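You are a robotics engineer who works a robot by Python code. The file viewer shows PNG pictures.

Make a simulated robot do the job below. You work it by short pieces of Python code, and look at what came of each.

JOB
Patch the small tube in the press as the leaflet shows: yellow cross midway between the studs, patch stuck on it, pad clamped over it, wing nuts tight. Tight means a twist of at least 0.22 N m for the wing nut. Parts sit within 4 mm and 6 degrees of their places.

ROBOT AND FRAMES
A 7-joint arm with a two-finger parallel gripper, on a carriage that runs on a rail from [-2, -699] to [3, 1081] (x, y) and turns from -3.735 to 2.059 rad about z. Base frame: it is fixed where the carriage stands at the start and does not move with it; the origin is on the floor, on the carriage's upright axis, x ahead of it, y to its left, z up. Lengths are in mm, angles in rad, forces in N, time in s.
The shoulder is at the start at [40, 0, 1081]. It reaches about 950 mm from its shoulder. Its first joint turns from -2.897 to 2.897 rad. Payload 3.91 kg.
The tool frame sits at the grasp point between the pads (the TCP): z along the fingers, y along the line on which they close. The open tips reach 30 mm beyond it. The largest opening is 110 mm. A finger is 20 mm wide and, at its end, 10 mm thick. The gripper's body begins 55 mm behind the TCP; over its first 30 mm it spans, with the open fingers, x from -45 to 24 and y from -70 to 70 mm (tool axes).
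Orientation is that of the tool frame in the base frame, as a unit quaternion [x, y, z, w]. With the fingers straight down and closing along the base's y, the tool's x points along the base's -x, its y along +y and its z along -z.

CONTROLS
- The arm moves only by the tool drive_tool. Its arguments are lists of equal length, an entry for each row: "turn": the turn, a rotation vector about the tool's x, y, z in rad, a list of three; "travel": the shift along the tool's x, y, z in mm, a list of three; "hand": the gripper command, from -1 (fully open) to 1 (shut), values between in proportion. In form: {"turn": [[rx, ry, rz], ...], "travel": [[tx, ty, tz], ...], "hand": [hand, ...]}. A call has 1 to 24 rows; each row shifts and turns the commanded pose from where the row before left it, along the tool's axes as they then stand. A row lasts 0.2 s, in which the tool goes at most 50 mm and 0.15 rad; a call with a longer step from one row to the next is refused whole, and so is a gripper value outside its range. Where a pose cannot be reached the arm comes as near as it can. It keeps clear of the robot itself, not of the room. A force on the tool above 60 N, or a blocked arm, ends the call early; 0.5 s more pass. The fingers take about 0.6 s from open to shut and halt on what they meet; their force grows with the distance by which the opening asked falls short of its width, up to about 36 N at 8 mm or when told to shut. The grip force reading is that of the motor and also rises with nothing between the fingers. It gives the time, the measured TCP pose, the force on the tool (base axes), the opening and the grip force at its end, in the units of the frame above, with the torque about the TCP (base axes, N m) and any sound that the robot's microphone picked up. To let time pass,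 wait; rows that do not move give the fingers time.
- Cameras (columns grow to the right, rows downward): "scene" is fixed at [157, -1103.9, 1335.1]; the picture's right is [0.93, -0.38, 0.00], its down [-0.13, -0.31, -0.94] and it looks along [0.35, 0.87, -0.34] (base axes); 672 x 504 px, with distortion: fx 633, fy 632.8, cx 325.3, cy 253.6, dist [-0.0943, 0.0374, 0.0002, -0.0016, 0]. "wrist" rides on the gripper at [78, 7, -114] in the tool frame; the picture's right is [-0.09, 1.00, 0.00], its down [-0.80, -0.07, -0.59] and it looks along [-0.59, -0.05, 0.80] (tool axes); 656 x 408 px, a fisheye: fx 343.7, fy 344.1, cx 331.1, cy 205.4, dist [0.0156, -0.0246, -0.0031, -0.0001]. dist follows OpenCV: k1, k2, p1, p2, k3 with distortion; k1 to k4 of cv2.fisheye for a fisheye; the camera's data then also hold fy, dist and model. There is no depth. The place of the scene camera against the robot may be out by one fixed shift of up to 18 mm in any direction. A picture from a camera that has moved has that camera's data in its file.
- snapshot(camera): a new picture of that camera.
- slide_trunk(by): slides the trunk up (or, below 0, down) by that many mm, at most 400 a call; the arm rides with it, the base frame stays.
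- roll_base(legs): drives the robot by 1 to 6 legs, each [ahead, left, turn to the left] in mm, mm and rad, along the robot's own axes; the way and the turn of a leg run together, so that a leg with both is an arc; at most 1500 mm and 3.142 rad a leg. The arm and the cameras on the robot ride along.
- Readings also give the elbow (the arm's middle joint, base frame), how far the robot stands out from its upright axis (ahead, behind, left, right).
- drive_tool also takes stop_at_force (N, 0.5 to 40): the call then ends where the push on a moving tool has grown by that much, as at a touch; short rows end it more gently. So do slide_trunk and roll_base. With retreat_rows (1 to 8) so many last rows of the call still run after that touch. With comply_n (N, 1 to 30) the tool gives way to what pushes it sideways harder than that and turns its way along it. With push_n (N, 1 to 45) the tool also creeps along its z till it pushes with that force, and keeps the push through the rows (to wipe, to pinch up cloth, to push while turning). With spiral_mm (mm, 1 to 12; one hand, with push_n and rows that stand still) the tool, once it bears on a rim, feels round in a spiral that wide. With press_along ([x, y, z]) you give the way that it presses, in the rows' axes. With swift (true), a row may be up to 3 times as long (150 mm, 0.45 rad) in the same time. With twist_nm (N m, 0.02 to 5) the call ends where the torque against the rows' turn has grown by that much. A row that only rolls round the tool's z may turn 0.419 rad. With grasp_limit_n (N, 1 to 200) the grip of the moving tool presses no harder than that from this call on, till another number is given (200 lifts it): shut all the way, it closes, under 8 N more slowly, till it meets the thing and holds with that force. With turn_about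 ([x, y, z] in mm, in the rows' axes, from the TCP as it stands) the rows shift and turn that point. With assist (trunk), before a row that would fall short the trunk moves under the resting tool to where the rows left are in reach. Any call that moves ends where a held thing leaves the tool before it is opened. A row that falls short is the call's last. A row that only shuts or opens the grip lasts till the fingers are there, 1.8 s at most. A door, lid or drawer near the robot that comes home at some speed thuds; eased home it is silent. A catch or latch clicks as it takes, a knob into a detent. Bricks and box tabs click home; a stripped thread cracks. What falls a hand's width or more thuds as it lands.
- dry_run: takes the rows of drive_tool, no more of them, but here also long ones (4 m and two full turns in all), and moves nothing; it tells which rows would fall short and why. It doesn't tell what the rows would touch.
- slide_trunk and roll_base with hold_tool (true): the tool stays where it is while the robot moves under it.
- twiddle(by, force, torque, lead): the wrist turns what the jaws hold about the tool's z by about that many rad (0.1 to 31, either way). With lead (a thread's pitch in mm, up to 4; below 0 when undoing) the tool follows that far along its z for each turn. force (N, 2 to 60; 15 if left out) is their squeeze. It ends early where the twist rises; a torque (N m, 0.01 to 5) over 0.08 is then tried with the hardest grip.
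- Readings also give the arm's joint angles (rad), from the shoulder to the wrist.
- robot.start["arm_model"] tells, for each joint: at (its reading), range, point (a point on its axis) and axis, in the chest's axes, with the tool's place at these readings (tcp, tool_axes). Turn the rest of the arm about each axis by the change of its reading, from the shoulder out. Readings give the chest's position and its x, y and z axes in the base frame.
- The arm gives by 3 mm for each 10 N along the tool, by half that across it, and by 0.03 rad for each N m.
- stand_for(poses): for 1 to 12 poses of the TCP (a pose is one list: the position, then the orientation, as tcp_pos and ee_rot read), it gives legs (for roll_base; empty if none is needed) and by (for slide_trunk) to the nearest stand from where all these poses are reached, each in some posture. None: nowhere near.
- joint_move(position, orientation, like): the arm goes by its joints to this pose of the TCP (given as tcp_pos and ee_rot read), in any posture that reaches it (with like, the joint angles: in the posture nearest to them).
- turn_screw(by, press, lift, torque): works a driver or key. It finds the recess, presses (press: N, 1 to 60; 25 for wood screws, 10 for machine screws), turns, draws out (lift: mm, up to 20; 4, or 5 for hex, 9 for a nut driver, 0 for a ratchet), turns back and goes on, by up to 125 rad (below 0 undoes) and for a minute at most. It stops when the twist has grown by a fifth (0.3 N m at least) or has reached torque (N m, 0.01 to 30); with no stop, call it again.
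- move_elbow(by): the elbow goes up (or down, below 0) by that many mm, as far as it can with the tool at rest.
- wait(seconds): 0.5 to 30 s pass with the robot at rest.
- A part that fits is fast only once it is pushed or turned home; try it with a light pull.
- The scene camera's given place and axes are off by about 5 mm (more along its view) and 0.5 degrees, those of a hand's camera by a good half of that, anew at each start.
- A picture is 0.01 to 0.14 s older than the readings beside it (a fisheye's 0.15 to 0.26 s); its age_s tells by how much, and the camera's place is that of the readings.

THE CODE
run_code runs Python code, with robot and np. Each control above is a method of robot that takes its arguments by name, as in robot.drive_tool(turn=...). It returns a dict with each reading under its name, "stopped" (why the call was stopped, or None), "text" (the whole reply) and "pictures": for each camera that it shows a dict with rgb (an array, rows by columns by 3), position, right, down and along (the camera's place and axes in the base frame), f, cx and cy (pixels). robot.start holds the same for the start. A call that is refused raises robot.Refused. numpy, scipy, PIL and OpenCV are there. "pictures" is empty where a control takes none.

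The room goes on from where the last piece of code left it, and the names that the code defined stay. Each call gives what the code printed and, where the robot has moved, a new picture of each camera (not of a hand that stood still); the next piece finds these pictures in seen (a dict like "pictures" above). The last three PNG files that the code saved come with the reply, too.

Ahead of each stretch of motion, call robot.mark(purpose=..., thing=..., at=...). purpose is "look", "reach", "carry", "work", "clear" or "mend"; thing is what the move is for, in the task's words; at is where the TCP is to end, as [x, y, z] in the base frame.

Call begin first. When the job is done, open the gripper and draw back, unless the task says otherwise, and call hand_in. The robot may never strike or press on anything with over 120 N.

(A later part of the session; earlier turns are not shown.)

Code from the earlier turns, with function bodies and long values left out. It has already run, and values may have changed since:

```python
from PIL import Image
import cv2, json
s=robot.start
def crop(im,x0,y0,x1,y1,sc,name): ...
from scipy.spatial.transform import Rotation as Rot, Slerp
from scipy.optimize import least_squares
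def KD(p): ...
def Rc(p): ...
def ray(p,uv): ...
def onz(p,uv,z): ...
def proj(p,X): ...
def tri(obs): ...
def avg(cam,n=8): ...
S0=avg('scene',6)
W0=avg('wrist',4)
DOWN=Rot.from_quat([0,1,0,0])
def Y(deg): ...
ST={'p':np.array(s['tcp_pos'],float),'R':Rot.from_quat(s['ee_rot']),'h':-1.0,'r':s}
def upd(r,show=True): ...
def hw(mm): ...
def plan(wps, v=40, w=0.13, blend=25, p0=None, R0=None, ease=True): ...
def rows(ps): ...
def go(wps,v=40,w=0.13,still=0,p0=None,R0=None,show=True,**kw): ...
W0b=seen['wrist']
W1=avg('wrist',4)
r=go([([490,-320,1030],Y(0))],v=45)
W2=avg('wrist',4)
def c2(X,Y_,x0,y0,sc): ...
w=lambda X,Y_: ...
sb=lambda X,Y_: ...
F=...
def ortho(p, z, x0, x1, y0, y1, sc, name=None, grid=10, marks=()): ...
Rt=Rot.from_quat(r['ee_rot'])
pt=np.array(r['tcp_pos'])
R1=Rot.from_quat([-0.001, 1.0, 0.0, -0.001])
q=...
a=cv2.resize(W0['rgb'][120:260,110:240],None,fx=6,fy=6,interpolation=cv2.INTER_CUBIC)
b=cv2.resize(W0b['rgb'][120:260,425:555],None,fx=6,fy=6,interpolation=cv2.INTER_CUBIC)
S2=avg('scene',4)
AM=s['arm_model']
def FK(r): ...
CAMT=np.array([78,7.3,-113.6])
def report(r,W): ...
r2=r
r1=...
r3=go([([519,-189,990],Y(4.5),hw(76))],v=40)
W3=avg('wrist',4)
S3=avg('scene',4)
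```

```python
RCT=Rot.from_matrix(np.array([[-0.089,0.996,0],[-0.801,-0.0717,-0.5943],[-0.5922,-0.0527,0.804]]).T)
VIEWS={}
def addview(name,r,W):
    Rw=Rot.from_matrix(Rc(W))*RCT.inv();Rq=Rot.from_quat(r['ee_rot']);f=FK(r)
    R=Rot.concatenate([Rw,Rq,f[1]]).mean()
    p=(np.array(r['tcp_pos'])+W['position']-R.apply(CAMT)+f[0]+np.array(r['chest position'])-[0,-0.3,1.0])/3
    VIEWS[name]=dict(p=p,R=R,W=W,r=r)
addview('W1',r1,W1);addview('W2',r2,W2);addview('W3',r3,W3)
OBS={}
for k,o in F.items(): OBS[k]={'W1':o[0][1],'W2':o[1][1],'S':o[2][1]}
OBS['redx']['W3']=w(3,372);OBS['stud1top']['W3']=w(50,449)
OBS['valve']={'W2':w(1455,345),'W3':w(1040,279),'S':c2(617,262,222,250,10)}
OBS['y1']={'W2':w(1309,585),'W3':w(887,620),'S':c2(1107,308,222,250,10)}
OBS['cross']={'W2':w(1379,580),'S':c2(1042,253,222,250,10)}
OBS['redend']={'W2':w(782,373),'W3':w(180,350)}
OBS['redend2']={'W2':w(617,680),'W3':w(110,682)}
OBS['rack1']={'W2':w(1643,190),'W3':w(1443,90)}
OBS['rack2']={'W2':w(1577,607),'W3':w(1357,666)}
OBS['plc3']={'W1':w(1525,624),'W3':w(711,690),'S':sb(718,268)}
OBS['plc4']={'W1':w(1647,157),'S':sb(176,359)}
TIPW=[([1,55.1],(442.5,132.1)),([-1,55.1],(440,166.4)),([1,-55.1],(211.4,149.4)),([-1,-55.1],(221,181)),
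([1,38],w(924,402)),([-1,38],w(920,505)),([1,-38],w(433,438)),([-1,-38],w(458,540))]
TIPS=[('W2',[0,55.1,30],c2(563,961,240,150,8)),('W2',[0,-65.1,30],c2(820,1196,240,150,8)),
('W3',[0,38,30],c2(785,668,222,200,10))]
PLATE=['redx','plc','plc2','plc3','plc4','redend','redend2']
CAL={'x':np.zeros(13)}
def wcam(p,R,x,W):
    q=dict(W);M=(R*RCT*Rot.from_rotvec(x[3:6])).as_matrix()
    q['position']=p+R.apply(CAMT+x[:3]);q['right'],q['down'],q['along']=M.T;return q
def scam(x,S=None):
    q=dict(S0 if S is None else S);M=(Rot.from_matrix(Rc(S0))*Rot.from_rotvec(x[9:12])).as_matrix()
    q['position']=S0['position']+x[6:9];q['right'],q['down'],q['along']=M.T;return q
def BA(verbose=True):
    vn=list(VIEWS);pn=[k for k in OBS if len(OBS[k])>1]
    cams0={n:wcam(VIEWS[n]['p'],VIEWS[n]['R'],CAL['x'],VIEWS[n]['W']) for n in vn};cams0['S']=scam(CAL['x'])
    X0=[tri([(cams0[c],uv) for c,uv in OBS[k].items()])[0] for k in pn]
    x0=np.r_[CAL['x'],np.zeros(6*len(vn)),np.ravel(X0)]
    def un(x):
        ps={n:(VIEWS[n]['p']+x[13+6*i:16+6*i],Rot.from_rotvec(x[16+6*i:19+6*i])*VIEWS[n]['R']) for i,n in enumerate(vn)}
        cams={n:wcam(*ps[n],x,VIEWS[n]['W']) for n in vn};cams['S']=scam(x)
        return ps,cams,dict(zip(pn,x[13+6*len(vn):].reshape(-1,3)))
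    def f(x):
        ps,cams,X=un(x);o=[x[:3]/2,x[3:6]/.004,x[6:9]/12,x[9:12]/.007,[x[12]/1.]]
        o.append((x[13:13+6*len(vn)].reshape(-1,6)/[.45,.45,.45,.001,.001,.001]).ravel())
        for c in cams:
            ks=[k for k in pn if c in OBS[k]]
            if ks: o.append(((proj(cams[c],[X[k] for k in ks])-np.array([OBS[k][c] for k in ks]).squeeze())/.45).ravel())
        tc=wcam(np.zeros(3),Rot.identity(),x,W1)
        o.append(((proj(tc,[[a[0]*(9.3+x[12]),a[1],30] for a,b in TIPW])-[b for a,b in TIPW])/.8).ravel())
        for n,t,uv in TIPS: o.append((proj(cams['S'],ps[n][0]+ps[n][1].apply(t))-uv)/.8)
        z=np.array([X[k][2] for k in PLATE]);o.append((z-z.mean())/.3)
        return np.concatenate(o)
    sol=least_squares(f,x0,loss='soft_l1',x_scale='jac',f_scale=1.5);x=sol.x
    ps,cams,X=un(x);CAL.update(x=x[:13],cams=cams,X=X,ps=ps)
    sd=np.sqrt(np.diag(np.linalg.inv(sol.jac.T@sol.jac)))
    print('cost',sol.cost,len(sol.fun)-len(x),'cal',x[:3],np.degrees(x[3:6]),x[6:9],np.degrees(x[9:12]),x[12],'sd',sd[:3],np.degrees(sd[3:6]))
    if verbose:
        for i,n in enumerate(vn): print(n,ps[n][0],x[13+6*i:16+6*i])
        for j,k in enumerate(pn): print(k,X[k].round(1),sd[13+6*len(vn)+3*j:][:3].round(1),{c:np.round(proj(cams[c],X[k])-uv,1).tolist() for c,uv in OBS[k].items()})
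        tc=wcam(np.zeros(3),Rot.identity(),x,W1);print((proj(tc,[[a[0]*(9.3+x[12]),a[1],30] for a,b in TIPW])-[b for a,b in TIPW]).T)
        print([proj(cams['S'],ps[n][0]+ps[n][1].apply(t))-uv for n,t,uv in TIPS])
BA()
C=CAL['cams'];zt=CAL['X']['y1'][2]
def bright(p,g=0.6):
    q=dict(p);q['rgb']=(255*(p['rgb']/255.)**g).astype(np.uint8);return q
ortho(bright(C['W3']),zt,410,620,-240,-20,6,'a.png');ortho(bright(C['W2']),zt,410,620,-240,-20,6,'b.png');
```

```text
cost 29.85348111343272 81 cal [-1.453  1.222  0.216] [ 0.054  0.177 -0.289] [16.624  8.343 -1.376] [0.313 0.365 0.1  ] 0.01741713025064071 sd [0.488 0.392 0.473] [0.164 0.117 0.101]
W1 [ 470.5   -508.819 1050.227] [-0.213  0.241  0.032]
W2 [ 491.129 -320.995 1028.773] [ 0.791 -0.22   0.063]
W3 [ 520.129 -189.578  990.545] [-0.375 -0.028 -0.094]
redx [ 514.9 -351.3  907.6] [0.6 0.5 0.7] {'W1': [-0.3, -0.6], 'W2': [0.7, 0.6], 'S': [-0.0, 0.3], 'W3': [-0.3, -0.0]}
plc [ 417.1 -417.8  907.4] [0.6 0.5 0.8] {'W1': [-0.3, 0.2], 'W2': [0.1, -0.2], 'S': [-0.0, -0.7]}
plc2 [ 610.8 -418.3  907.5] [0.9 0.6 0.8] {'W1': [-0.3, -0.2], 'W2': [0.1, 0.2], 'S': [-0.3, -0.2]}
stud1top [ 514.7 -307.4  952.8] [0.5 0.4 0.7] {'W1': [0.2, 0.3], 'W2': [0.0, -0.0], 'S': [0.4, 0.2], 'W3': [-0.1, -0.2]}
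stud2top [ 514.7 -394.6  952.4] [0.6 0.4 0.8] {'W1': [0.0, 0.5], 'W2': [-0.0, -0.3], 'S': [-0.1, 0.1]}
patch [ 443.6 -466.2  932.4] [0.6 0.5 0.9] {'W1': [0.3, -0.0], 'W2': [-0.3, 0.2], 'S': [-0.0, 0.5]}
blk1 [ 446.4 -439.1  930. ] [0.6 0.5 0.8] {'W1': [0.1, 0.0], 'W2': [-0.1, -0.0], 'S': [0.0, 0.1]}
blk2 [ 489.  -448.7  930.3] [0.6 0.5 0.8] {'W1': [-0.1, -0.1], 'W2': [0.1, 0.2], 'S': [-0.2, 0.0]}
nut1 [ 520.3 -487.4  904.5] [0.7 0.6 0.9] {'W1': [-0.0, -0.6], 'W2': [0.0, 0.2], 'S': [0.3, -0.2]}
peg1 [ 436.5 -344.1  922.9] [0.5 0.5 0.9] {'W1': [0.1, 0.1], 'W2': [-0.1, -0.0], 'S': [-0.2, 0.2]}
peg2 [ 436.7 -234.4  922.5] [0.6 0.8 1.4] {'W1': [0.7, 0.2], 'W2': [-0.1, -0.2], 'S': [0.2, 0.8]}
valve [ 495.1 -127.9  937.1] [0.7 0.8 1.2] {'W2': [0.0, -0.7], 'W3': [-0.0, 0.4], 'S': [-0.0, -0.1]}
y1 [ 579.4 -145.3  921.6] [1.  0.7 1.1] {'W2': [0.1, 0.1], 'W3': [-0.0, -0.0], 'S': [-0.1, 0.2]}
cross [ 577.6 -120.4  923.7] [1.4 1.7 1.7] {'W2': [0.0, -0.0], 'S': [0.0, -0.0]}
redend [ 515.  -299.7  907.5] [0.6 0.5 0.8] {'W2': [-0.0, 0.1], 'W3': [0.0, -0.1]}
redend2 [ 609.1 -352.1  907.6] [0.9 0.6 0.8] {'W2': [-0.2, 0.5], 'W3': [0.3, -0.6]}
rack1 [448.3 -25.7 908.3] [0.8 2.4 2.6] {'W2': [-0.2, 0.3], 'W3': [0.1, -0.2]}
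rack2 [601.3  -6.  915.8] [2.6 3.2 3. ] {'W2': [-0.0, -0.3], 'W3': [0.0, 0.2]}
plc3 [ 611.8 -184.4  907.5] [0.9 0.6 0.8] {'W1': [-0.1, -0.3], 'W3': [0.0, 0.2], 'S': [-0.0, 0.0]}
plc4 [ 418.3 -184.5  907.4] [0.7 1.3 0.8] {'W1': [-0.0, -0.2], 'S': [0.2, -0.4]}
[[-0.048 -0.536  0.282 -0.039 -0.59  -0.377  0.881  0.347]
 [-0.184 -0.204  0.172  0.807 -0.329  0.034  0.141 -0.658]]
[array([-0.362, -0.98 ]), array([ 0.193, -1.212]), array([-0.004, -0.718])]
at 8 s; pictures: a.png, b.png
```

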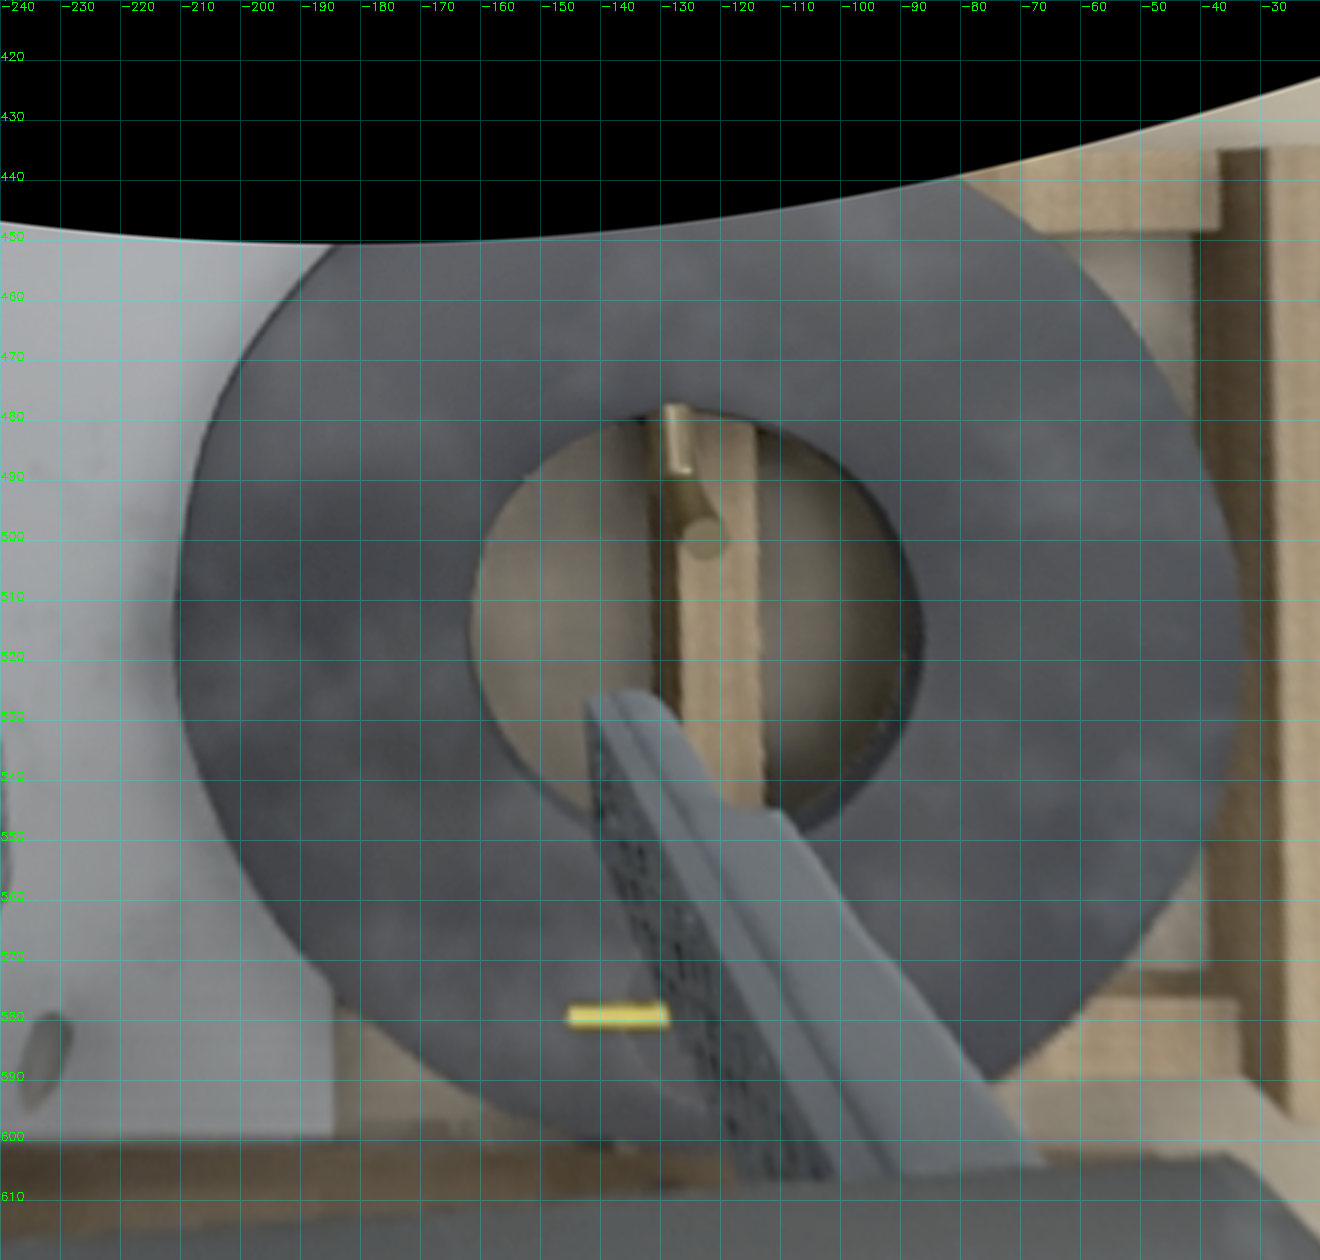

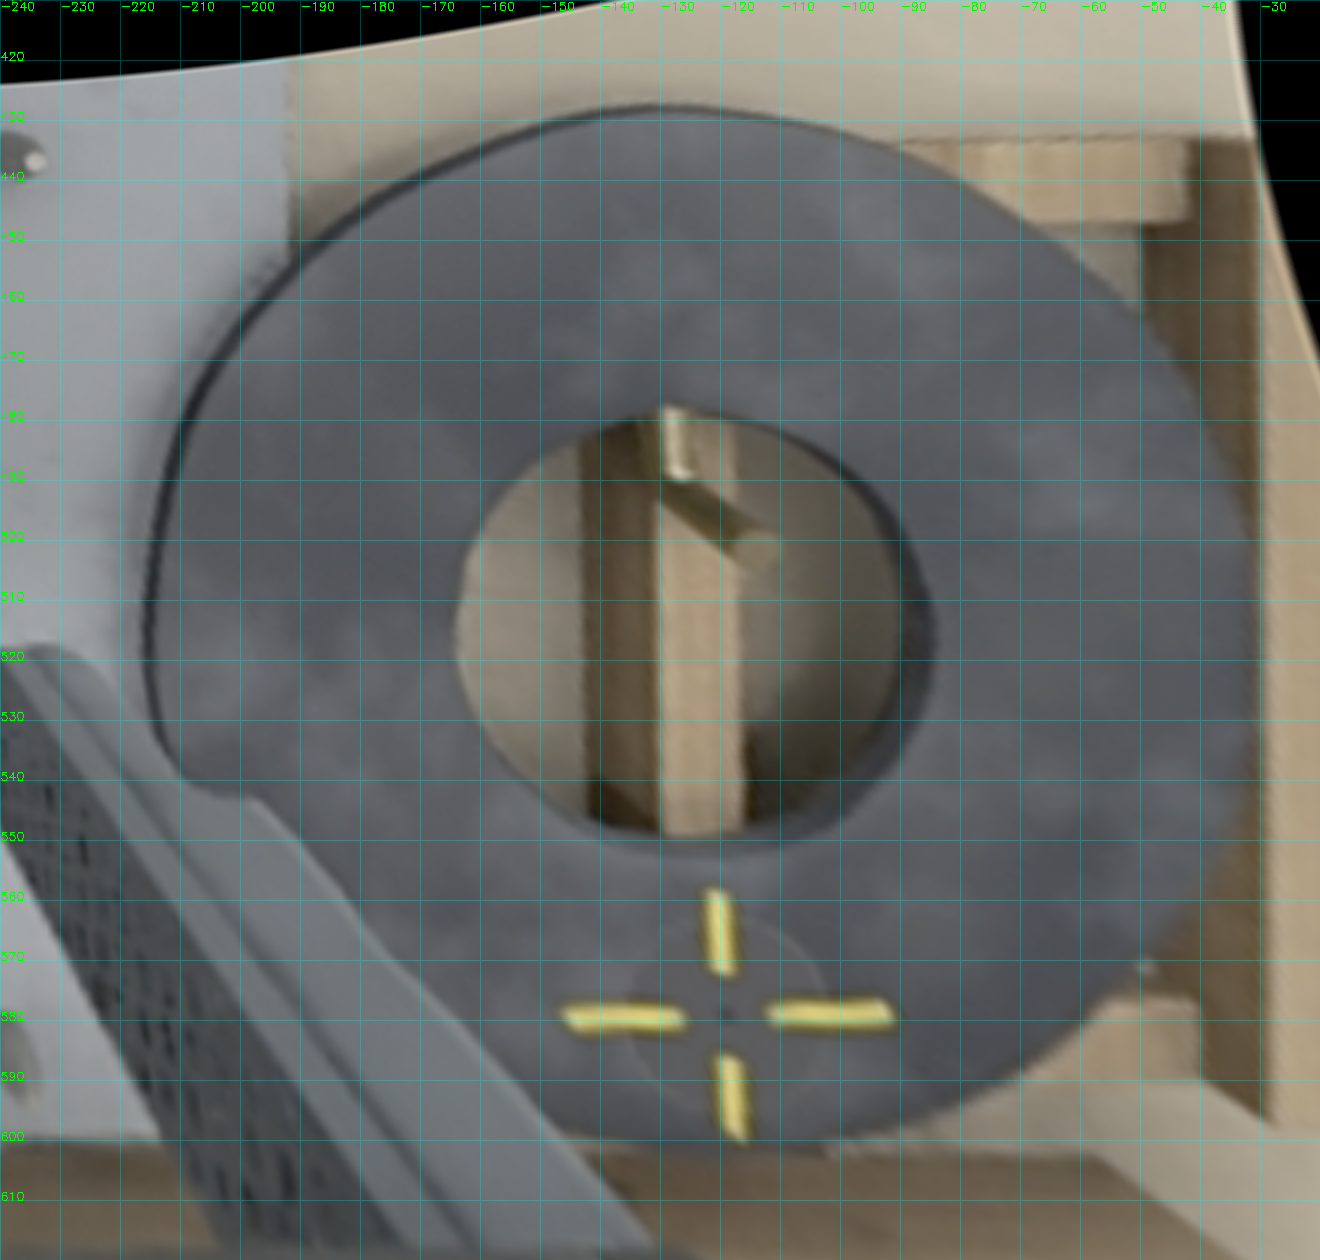

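```python
def circ(c,R,z,n=180):
    a=np.linspace(0,2*np.pi,n);return np.c_[c[0]+R*np.cos(a),c[1]+R*np.sin(a),np.full(n,z)]
def over(p,box,sc,sets,name=None,g=1.0):
    x0,y0,x1,y1=box
    c=cv2.resize(np.ascontiguousarray(bright(p,g)['rgb'][y0:y1,x0:x1]),None,fx=sc,fy=sc,interpolation=cv2.INTER_CUBIC)
    cols=[(255,0,255),(0,255,0),(0,255,255),(255,0,0),(255,255,0)]
    for i,X in enumerate(sets):
        for u,v in proj(p,X).reshape(-1,2):
            cv2.circle(c,(int(round((u-x0+.5)*sc-.5)),int(round((v-y0+.5)*sc-.5))),1,cols[i%5],-1)
    if name: Image.fromarray(c).save(name)
    return c
tc_=(515,-123.5)
sets=[circ(tc_,88,918.5),circ(tc_,37,918.5,80)]
over(C['S'],(232,250,352,320),13,sets,'a.png',.6)
over(C['W2'],(460,10,656,225),6,sets,'b.png',.6)
over(C['W3'],(270,0,590,240),5,sets,'c.png',.6);
```

```text
at 8 s; pictures: a.png, b.png, c.png
```

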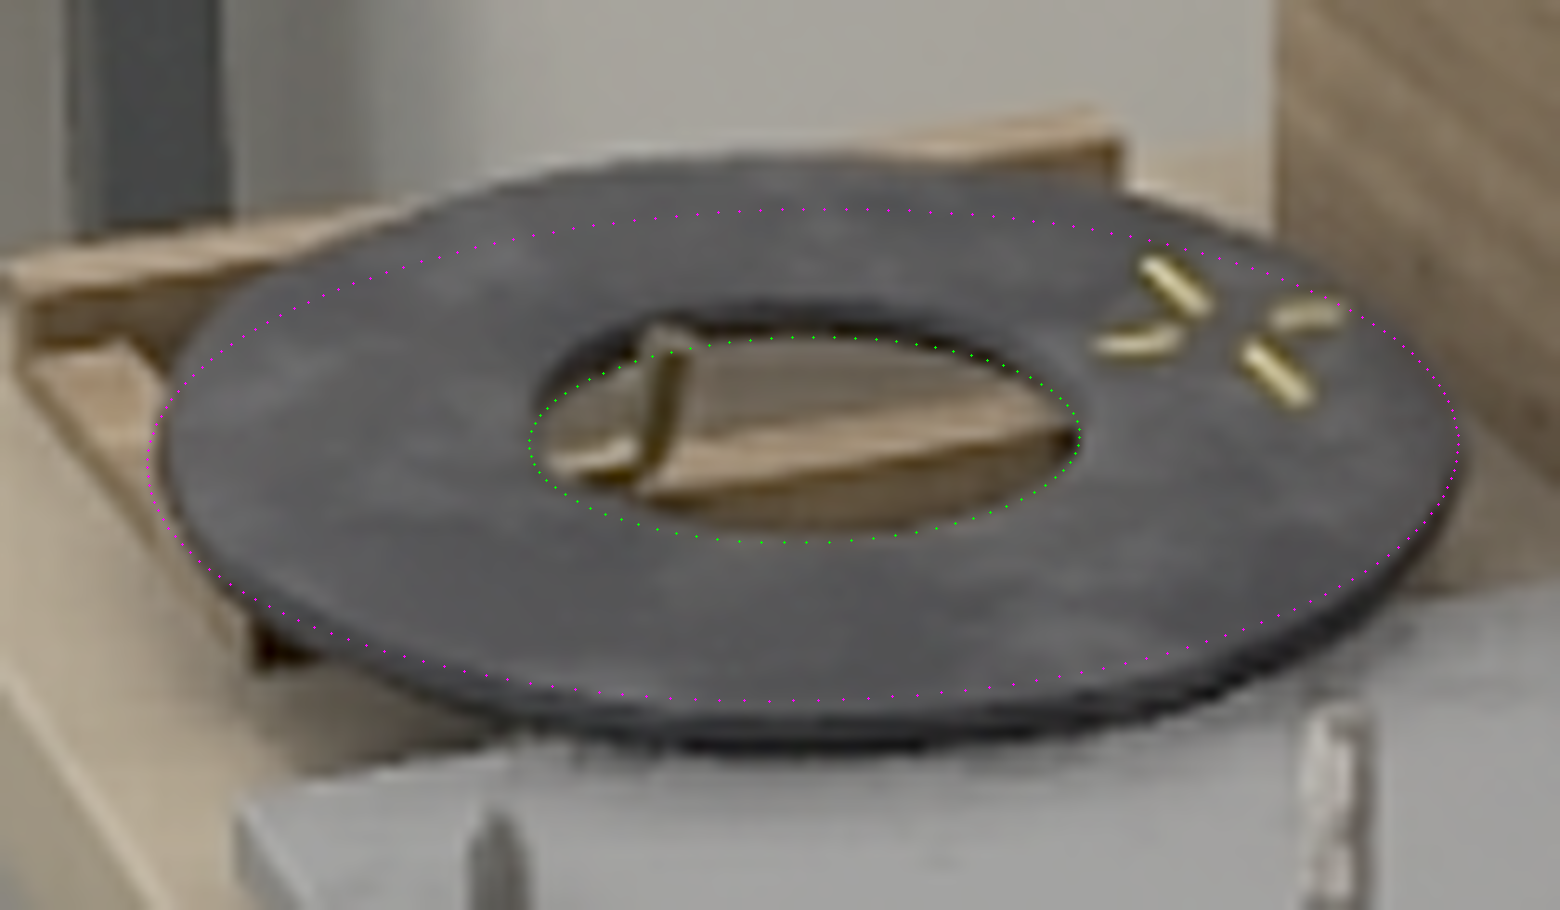

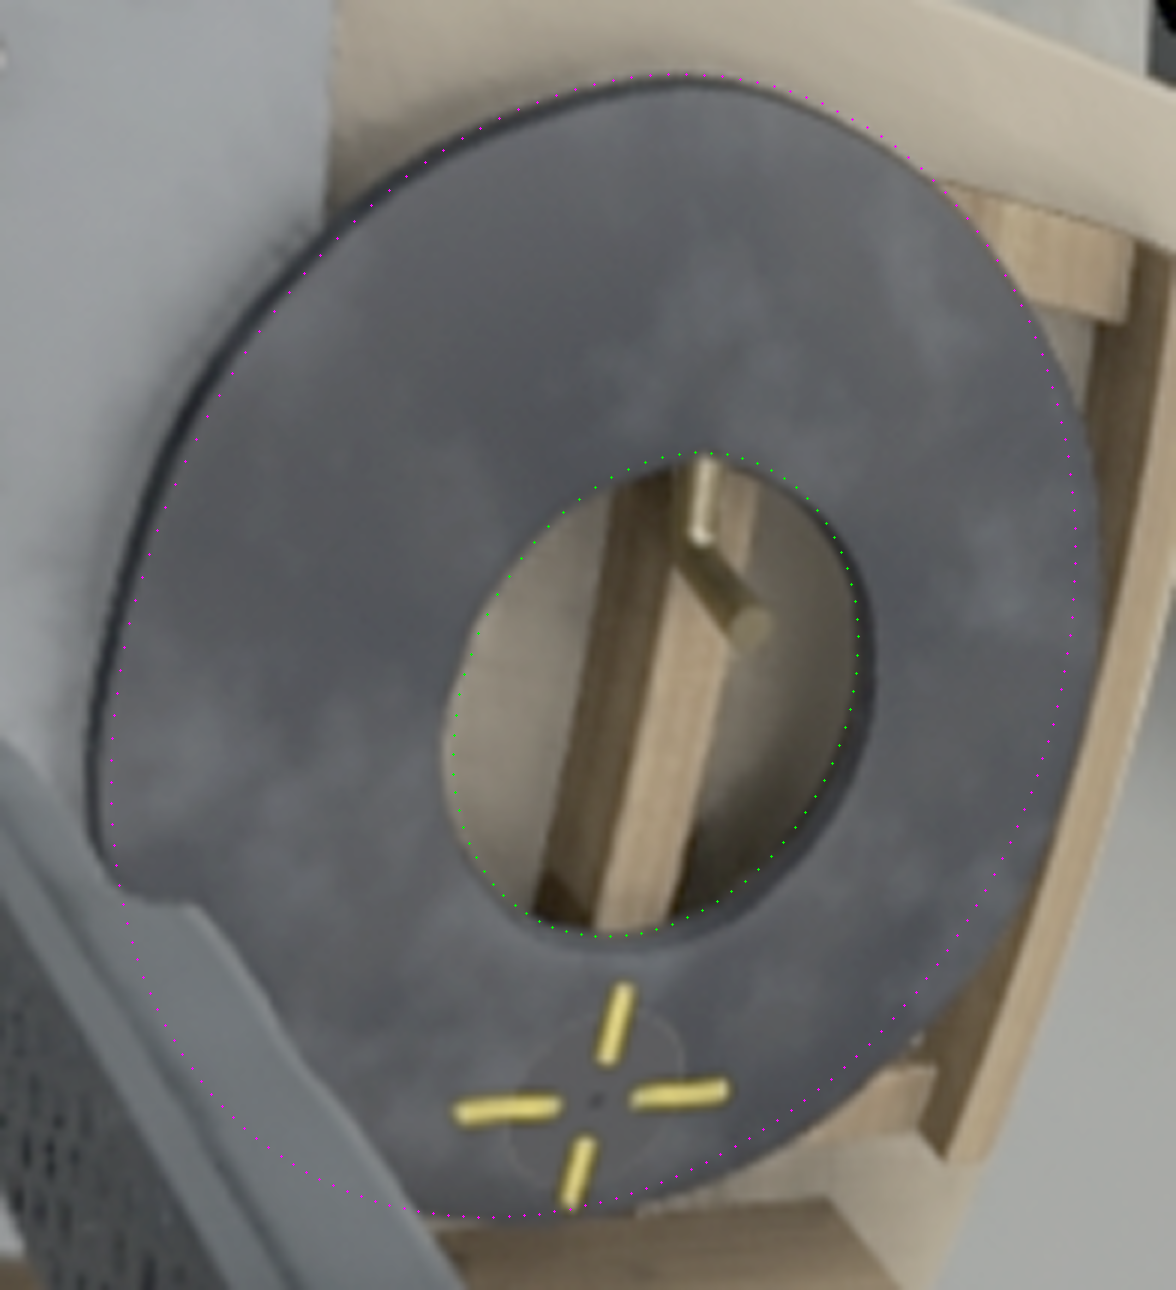

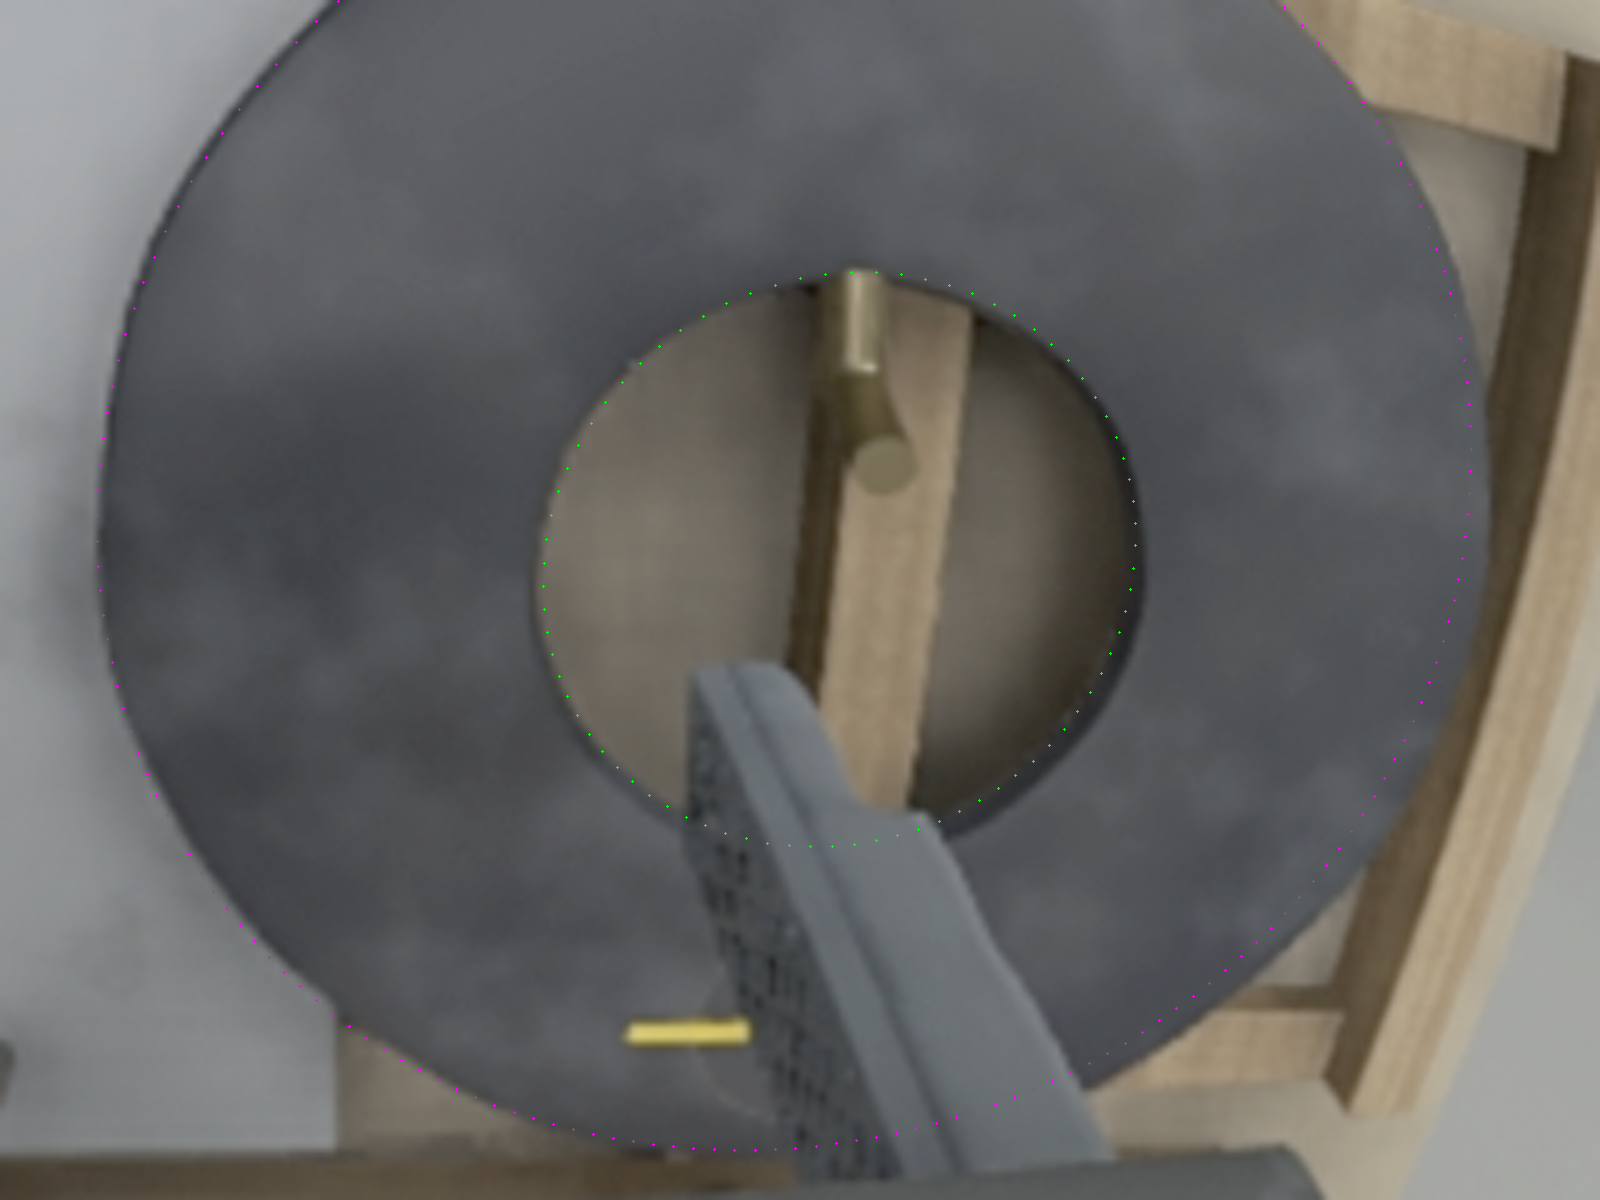

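```python
eS=lambda X,Y_:c2(X,Y_,232,250,13);e2=lambda X,Y_:c2(X,Y_,460,10,6);e3=lambda X,Y_:c2(X,Y_,270,0,5)
sil=[('S','o',[eS(*a) for a in [(158,450),(200,340),(300,258),(450,198),(600,165),(800,153),(1000,168),(1200,215),(1350,290),(1440,370),(1468,450),(1430,570),(1300,665),(1150,720),(1000,748),(850,757),(700,755),(550,738),(400,695),(200,555)]]),
('S','i',[eS(*a) for a in [(800,338),(950,352),(1050,395),(1075,440),(1000,500),(900,522),(800,528),(700,520),(580,485),(540,430),(590,372)]]),
('W2','o',[e2(*a) for a in [(84,760),(110,590),(180,405),(300,250),(450,135),(680,74),(850,122),(1000,260),(1080,410),(1103,560),(1030,890),(960,1000),(800,1138),(600,1220)]]),
('W2','i',[e2(*a) for a in [(443,750),(480,620),(560,520),(780,490),(850,600),(850,720),(470,870),(620,932)]]),
('W3','o',[e3(*a) for a in [(330,2),(200,150),(125,320),(97,540),(130,730),(220,900),(332,1012),(480,1105),(1150,1050),(1290,950),(1400,800),(1488,520),(1440,230),(1300,20)]]),
('W3','i',[e3(*a) for a in [(538,580),(570,445),(690,322),(780,288),(960,305),(1090,420),(1135,560),(560,700),(640,785)]])]
def ringres(x,sil,cams):
    R=Rot.from_rotvec([x[3],x[4],0]);o=[]
    for c,k,uv in sil:
        rr=x[5]-x[7]/2 if k=='o' else x[6]+x[7]/2
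        P=R.apply(circ((0,0),rr,0,3000))+x[:3]-cams[c]['position'];d=ray(cams[c],uv)
        D=np.sqrt(np.maximum((P**2).sum(1)[:,None]-(P@d.T)**2,0)).min(0)
        o.append(D-x[7]/2)
    return o
sol=least_squares(lambda x:np.concatenate(ringres(x,sil,C)),[515,-123.5,918.5,.045,0,86,38.5,8],diff_step=1e-4)
print(sol.x,np.degrees(sol.x[3:5]))
for a in ringres(sol.x,sil,C): print(a.round(1))
print('pegs',onz(C['W2'],[w(562,70),w(1055,51),w(636,637),w(1014,615)],907.5))
print('cross',onz(C['W2'],e2(596,1101),922.7))
```

```text
[ 515.59  -124.957  919.373    0.07     0.006   87.818   36.479    9.546] [4.035 0.332]
[-0.4 -0.6 -0.4 -0.4 -0.2 -0.4 -0.5 -0.4 -0.7  0.3  0.5  0.9  0.3  0.2  0.1 -0.1  0.2  0.8  0.7 -0.5]
[-0.2 -0.6 -0.3  1.1  0.8  0.9  0.7  0.4 -0.4 -0.1 -1.3]
[ 0.4 -0.2  0.2 -0.3 -0.2  0.5  0.1 -0.5  0.6  0.3  0.8  1.   0.2  0.4]
[-0.2  0.   0.1  0.2  0.1 -0.7 -0.6  0.2]
[ 0.1  0.3 -0.2 -0.5 -0.1  0.1 -0.1  0.4 -1.1 -0.2 -0.9 -0.5 -0.2  0.1]
[ 0.5 -0.1 -0.4 -0.3  0.1  0.5 -0.9 -0.2  0.5]
pegs [[ 436.763 -343.936  907.5  ]
 [ 436.672 -233.881  907.5  ]
 [ 593.034 -344.311  907.5  ]
 [ 593.778 -234.181  907.5  ]]
cross [ 578.401 -120.049  922.7  ]
at 8 s; pictures: none, as the robot has not moved
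```

```python
def fuse(r,W=None):
    if W is None: W=robot.snapshot(camera='wrist')['pictures']['wrist']
    Rw=Rot.from_matrix(Rc(W))*RCT.inv();Rq=Rot.from_quat(r['ee_rot']);f=FK(r)
    R=Rot.concatenate([Rw,Rq,f[1]]).mean()
    p=(np.array(r['tcp_pos'])+W['position']-R.apply(CAMT)+f[0]+np.array(r['chest position'])-[0,-0.3,1.0])/3
    return p,R
def look(name=None,n=4):
    r=ST['r'];W=avg('wrist',n);p,R=fuse(r,W);ST['p'],ST['R']=p,R
    report(r,W);print('fused',p,(R*DOWN.inv()).as_euler('ZYX',degrees=True))
    if name: STORE[name]=dict(p=p,R=R,W=W,r=r,S=avg('scene',n))
    return wcam(p,R,CAL['x'],W)
STORE={}
ST['p'],ST['R']=CAL['ps']['W3']
Rg=Rot.from_rotvec([0.07,0,0])*Y(4.5)
robot.mark(purpose='reach',thing='small tube',at=[520.5,-188,941.3])
r=go([([520.5,-189,958],Rg,hw(66))],v=25,show=False)
r=go([([520.5,-188,941.3],Rg)],v=5,p0=ST['cp'],R0=ST['cR'],stop_at_force=4)
c4=look('W4')
crop(bright(c4,.7)['rgb'],180,20,600,260,4,'a.png');crop(bright(STORE['W4']['S'],.7)['rgb'],232,240,352,325,12,'b.png')
```

```text
rows 3 err [-0.3  0.5 -0.5] [-0.242  0.37   0.213] stopped None
t: 10.2
tcp_pos: [520.2, -187.3, 945.2]
ee_rot: [-0.042, 0.999, 0.033, -0.002]
wrist_force: [1.0, 0.1, 0.3]
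wrist_torque: [-0.03, -0.01, -0.01]
opening: 65.9
gripper_force: 0.1
joint angles: [0.164, 0.567, 0.457, 1.883, -0.258, 0.744, 0.337]
joints allow a turn about the tool's z of: [3.665, -4.014]
robot x, y, heading: [-5.2, -299.9, 0.006]
chest position: [-0.4, -298.5, 1082.5]
stopped in row 5: the force on the tool changed by as much as was asked; the commanded pose now lies on the row's line, as far along as the tool got
ypr [4.817 0.07  3.787]
rows 5 err [-0.3  0.7  3.9] [-0.242  0.366  0.328] stopped stopped in row 5: the force on the tool changed by as much as was asked; the commanded pose now lies on the row's line, as far along as the tool got
tcp [ 520.2 -187.3  945.2] from cam [ 521.367 -187.644  942.971] FK [ 521.768 -189.411  946.654] chest [-0.4, -298.5, 1082.5] [ 4.659 -0.133  3.824]
fused [ 521.16  -188.019  944.641] [ 4.758 -0.002  3.82 ]
at 10 s; pictures: scene, wrist, a.png, b.png
```

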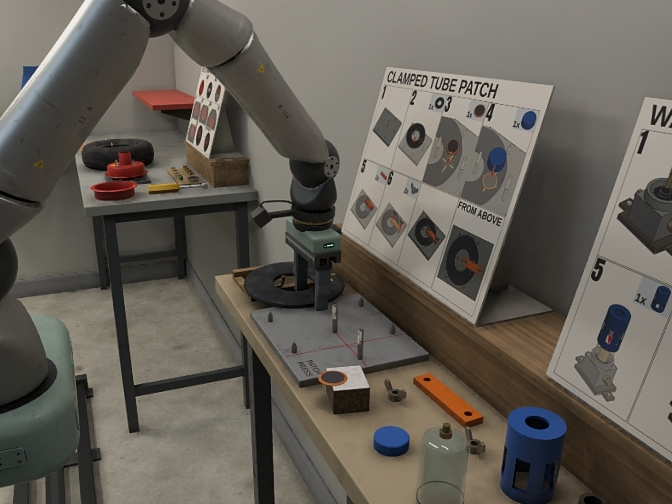

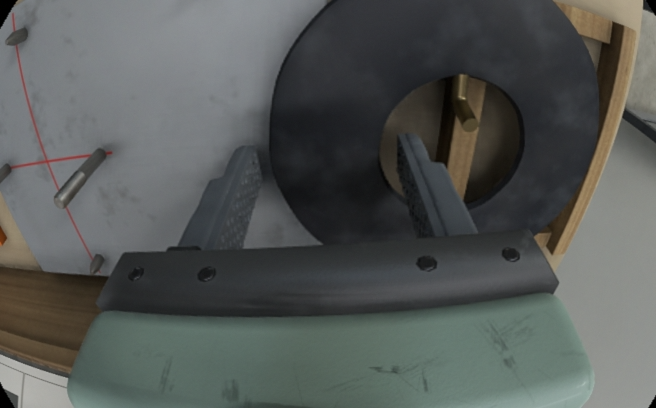

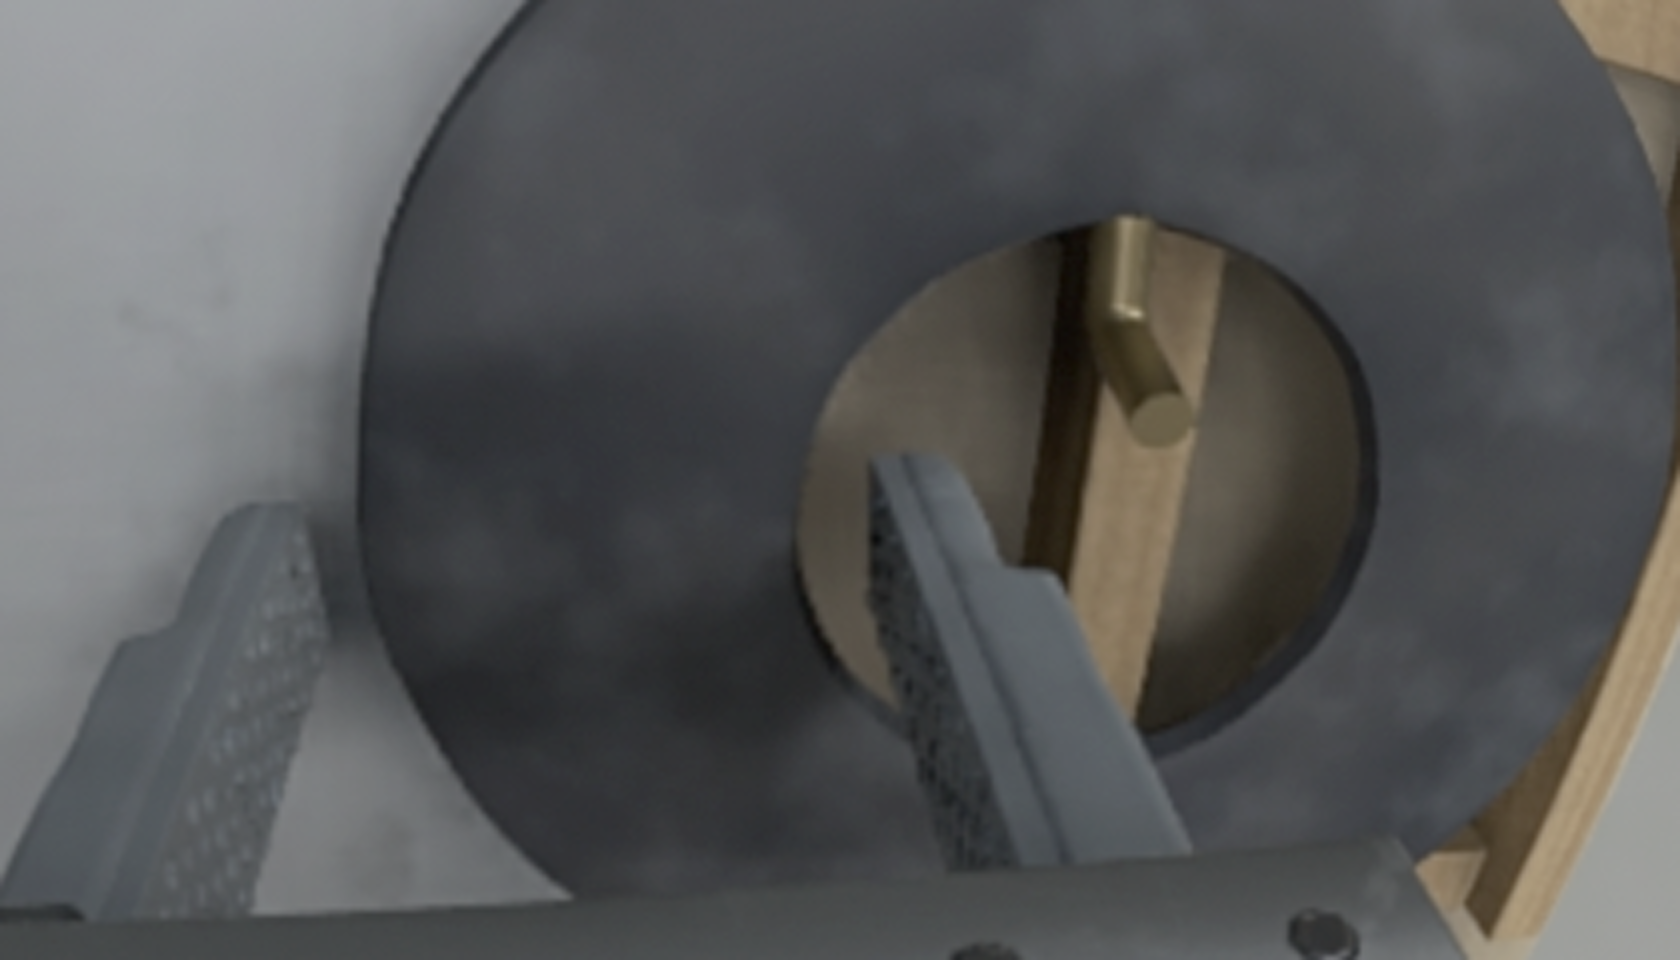

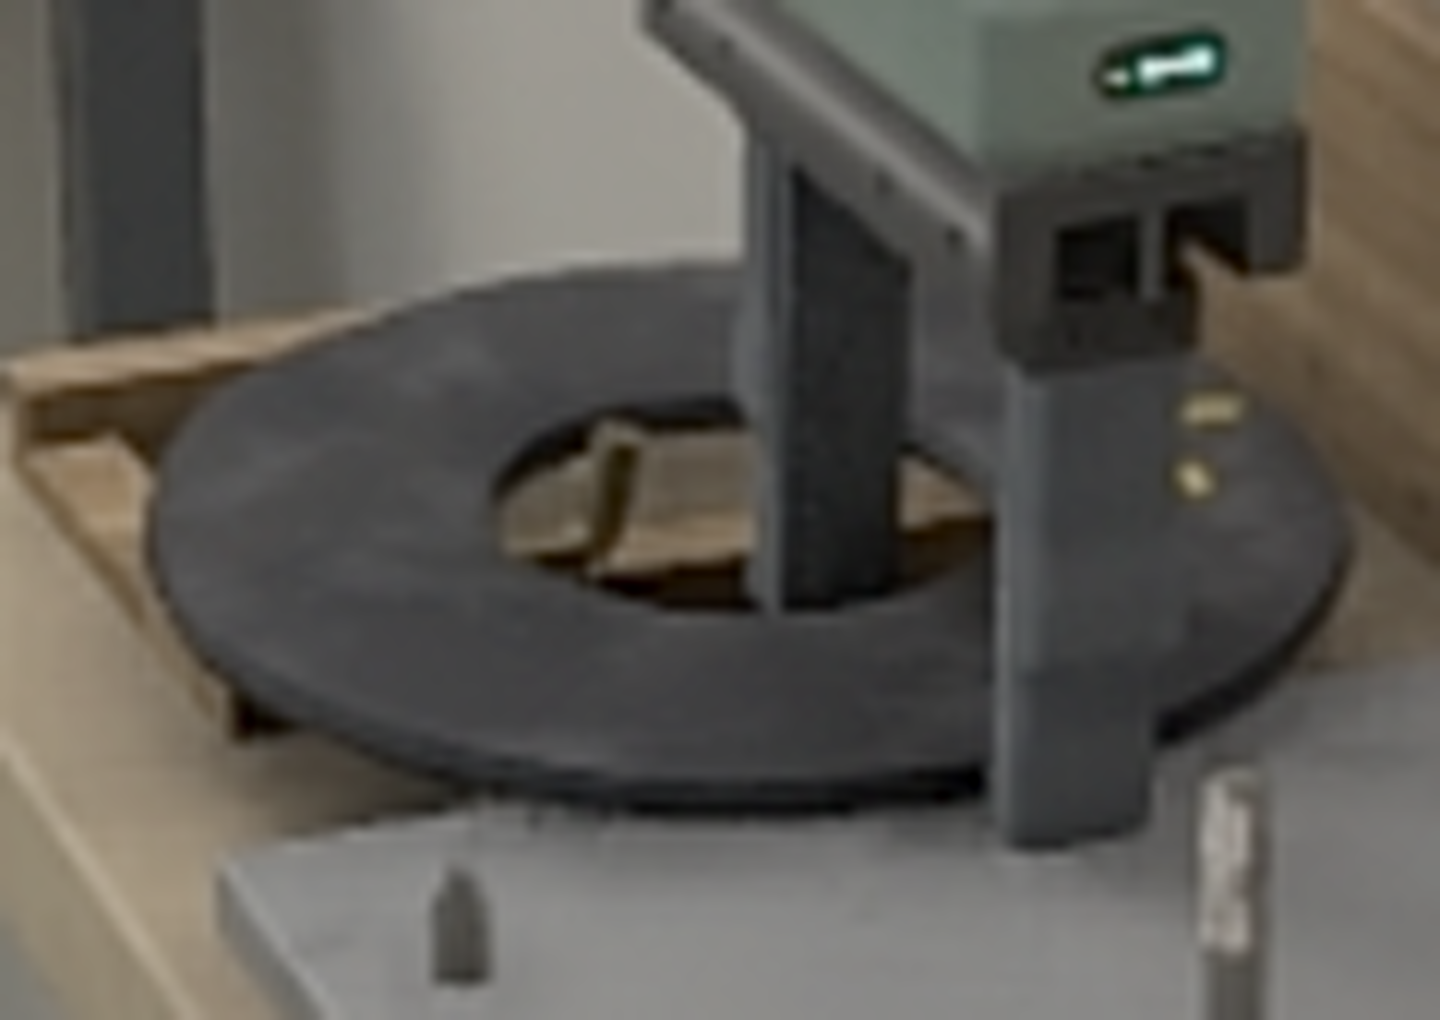

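```python
def addv(n): VIEWS[n]={k:STORE[n][k] for k in ('p','R','W','r')}
X=CAL['X']
over(c4,(0,0,140,290),5,[[X[k] for k in ['redx','redend','redend2','stud1top','peg1']]],'a.png')
print(proj(c4,[X[k] for k in ['redx','redend','redend2','stud1top','peg1','valve']]), c2(1162,419,180,20,4))
p,R=ST['p'],ST['R']
print(proj(C['S'],p+R.apply([0,-43,30])),c2(1075,845,232,240,12))
```

```text
[[ 49.236 161.88 ]
 [113.909 153.296]
 [101.483 274.235]
 [ 60.672 202.945]
 [  7.519  41.925]
 [470.844 124.452]] (470.125, 124.375)
[321.08  308.642] (321.125, 309.9583333333333)
at 10 s; pictures: a.png
```

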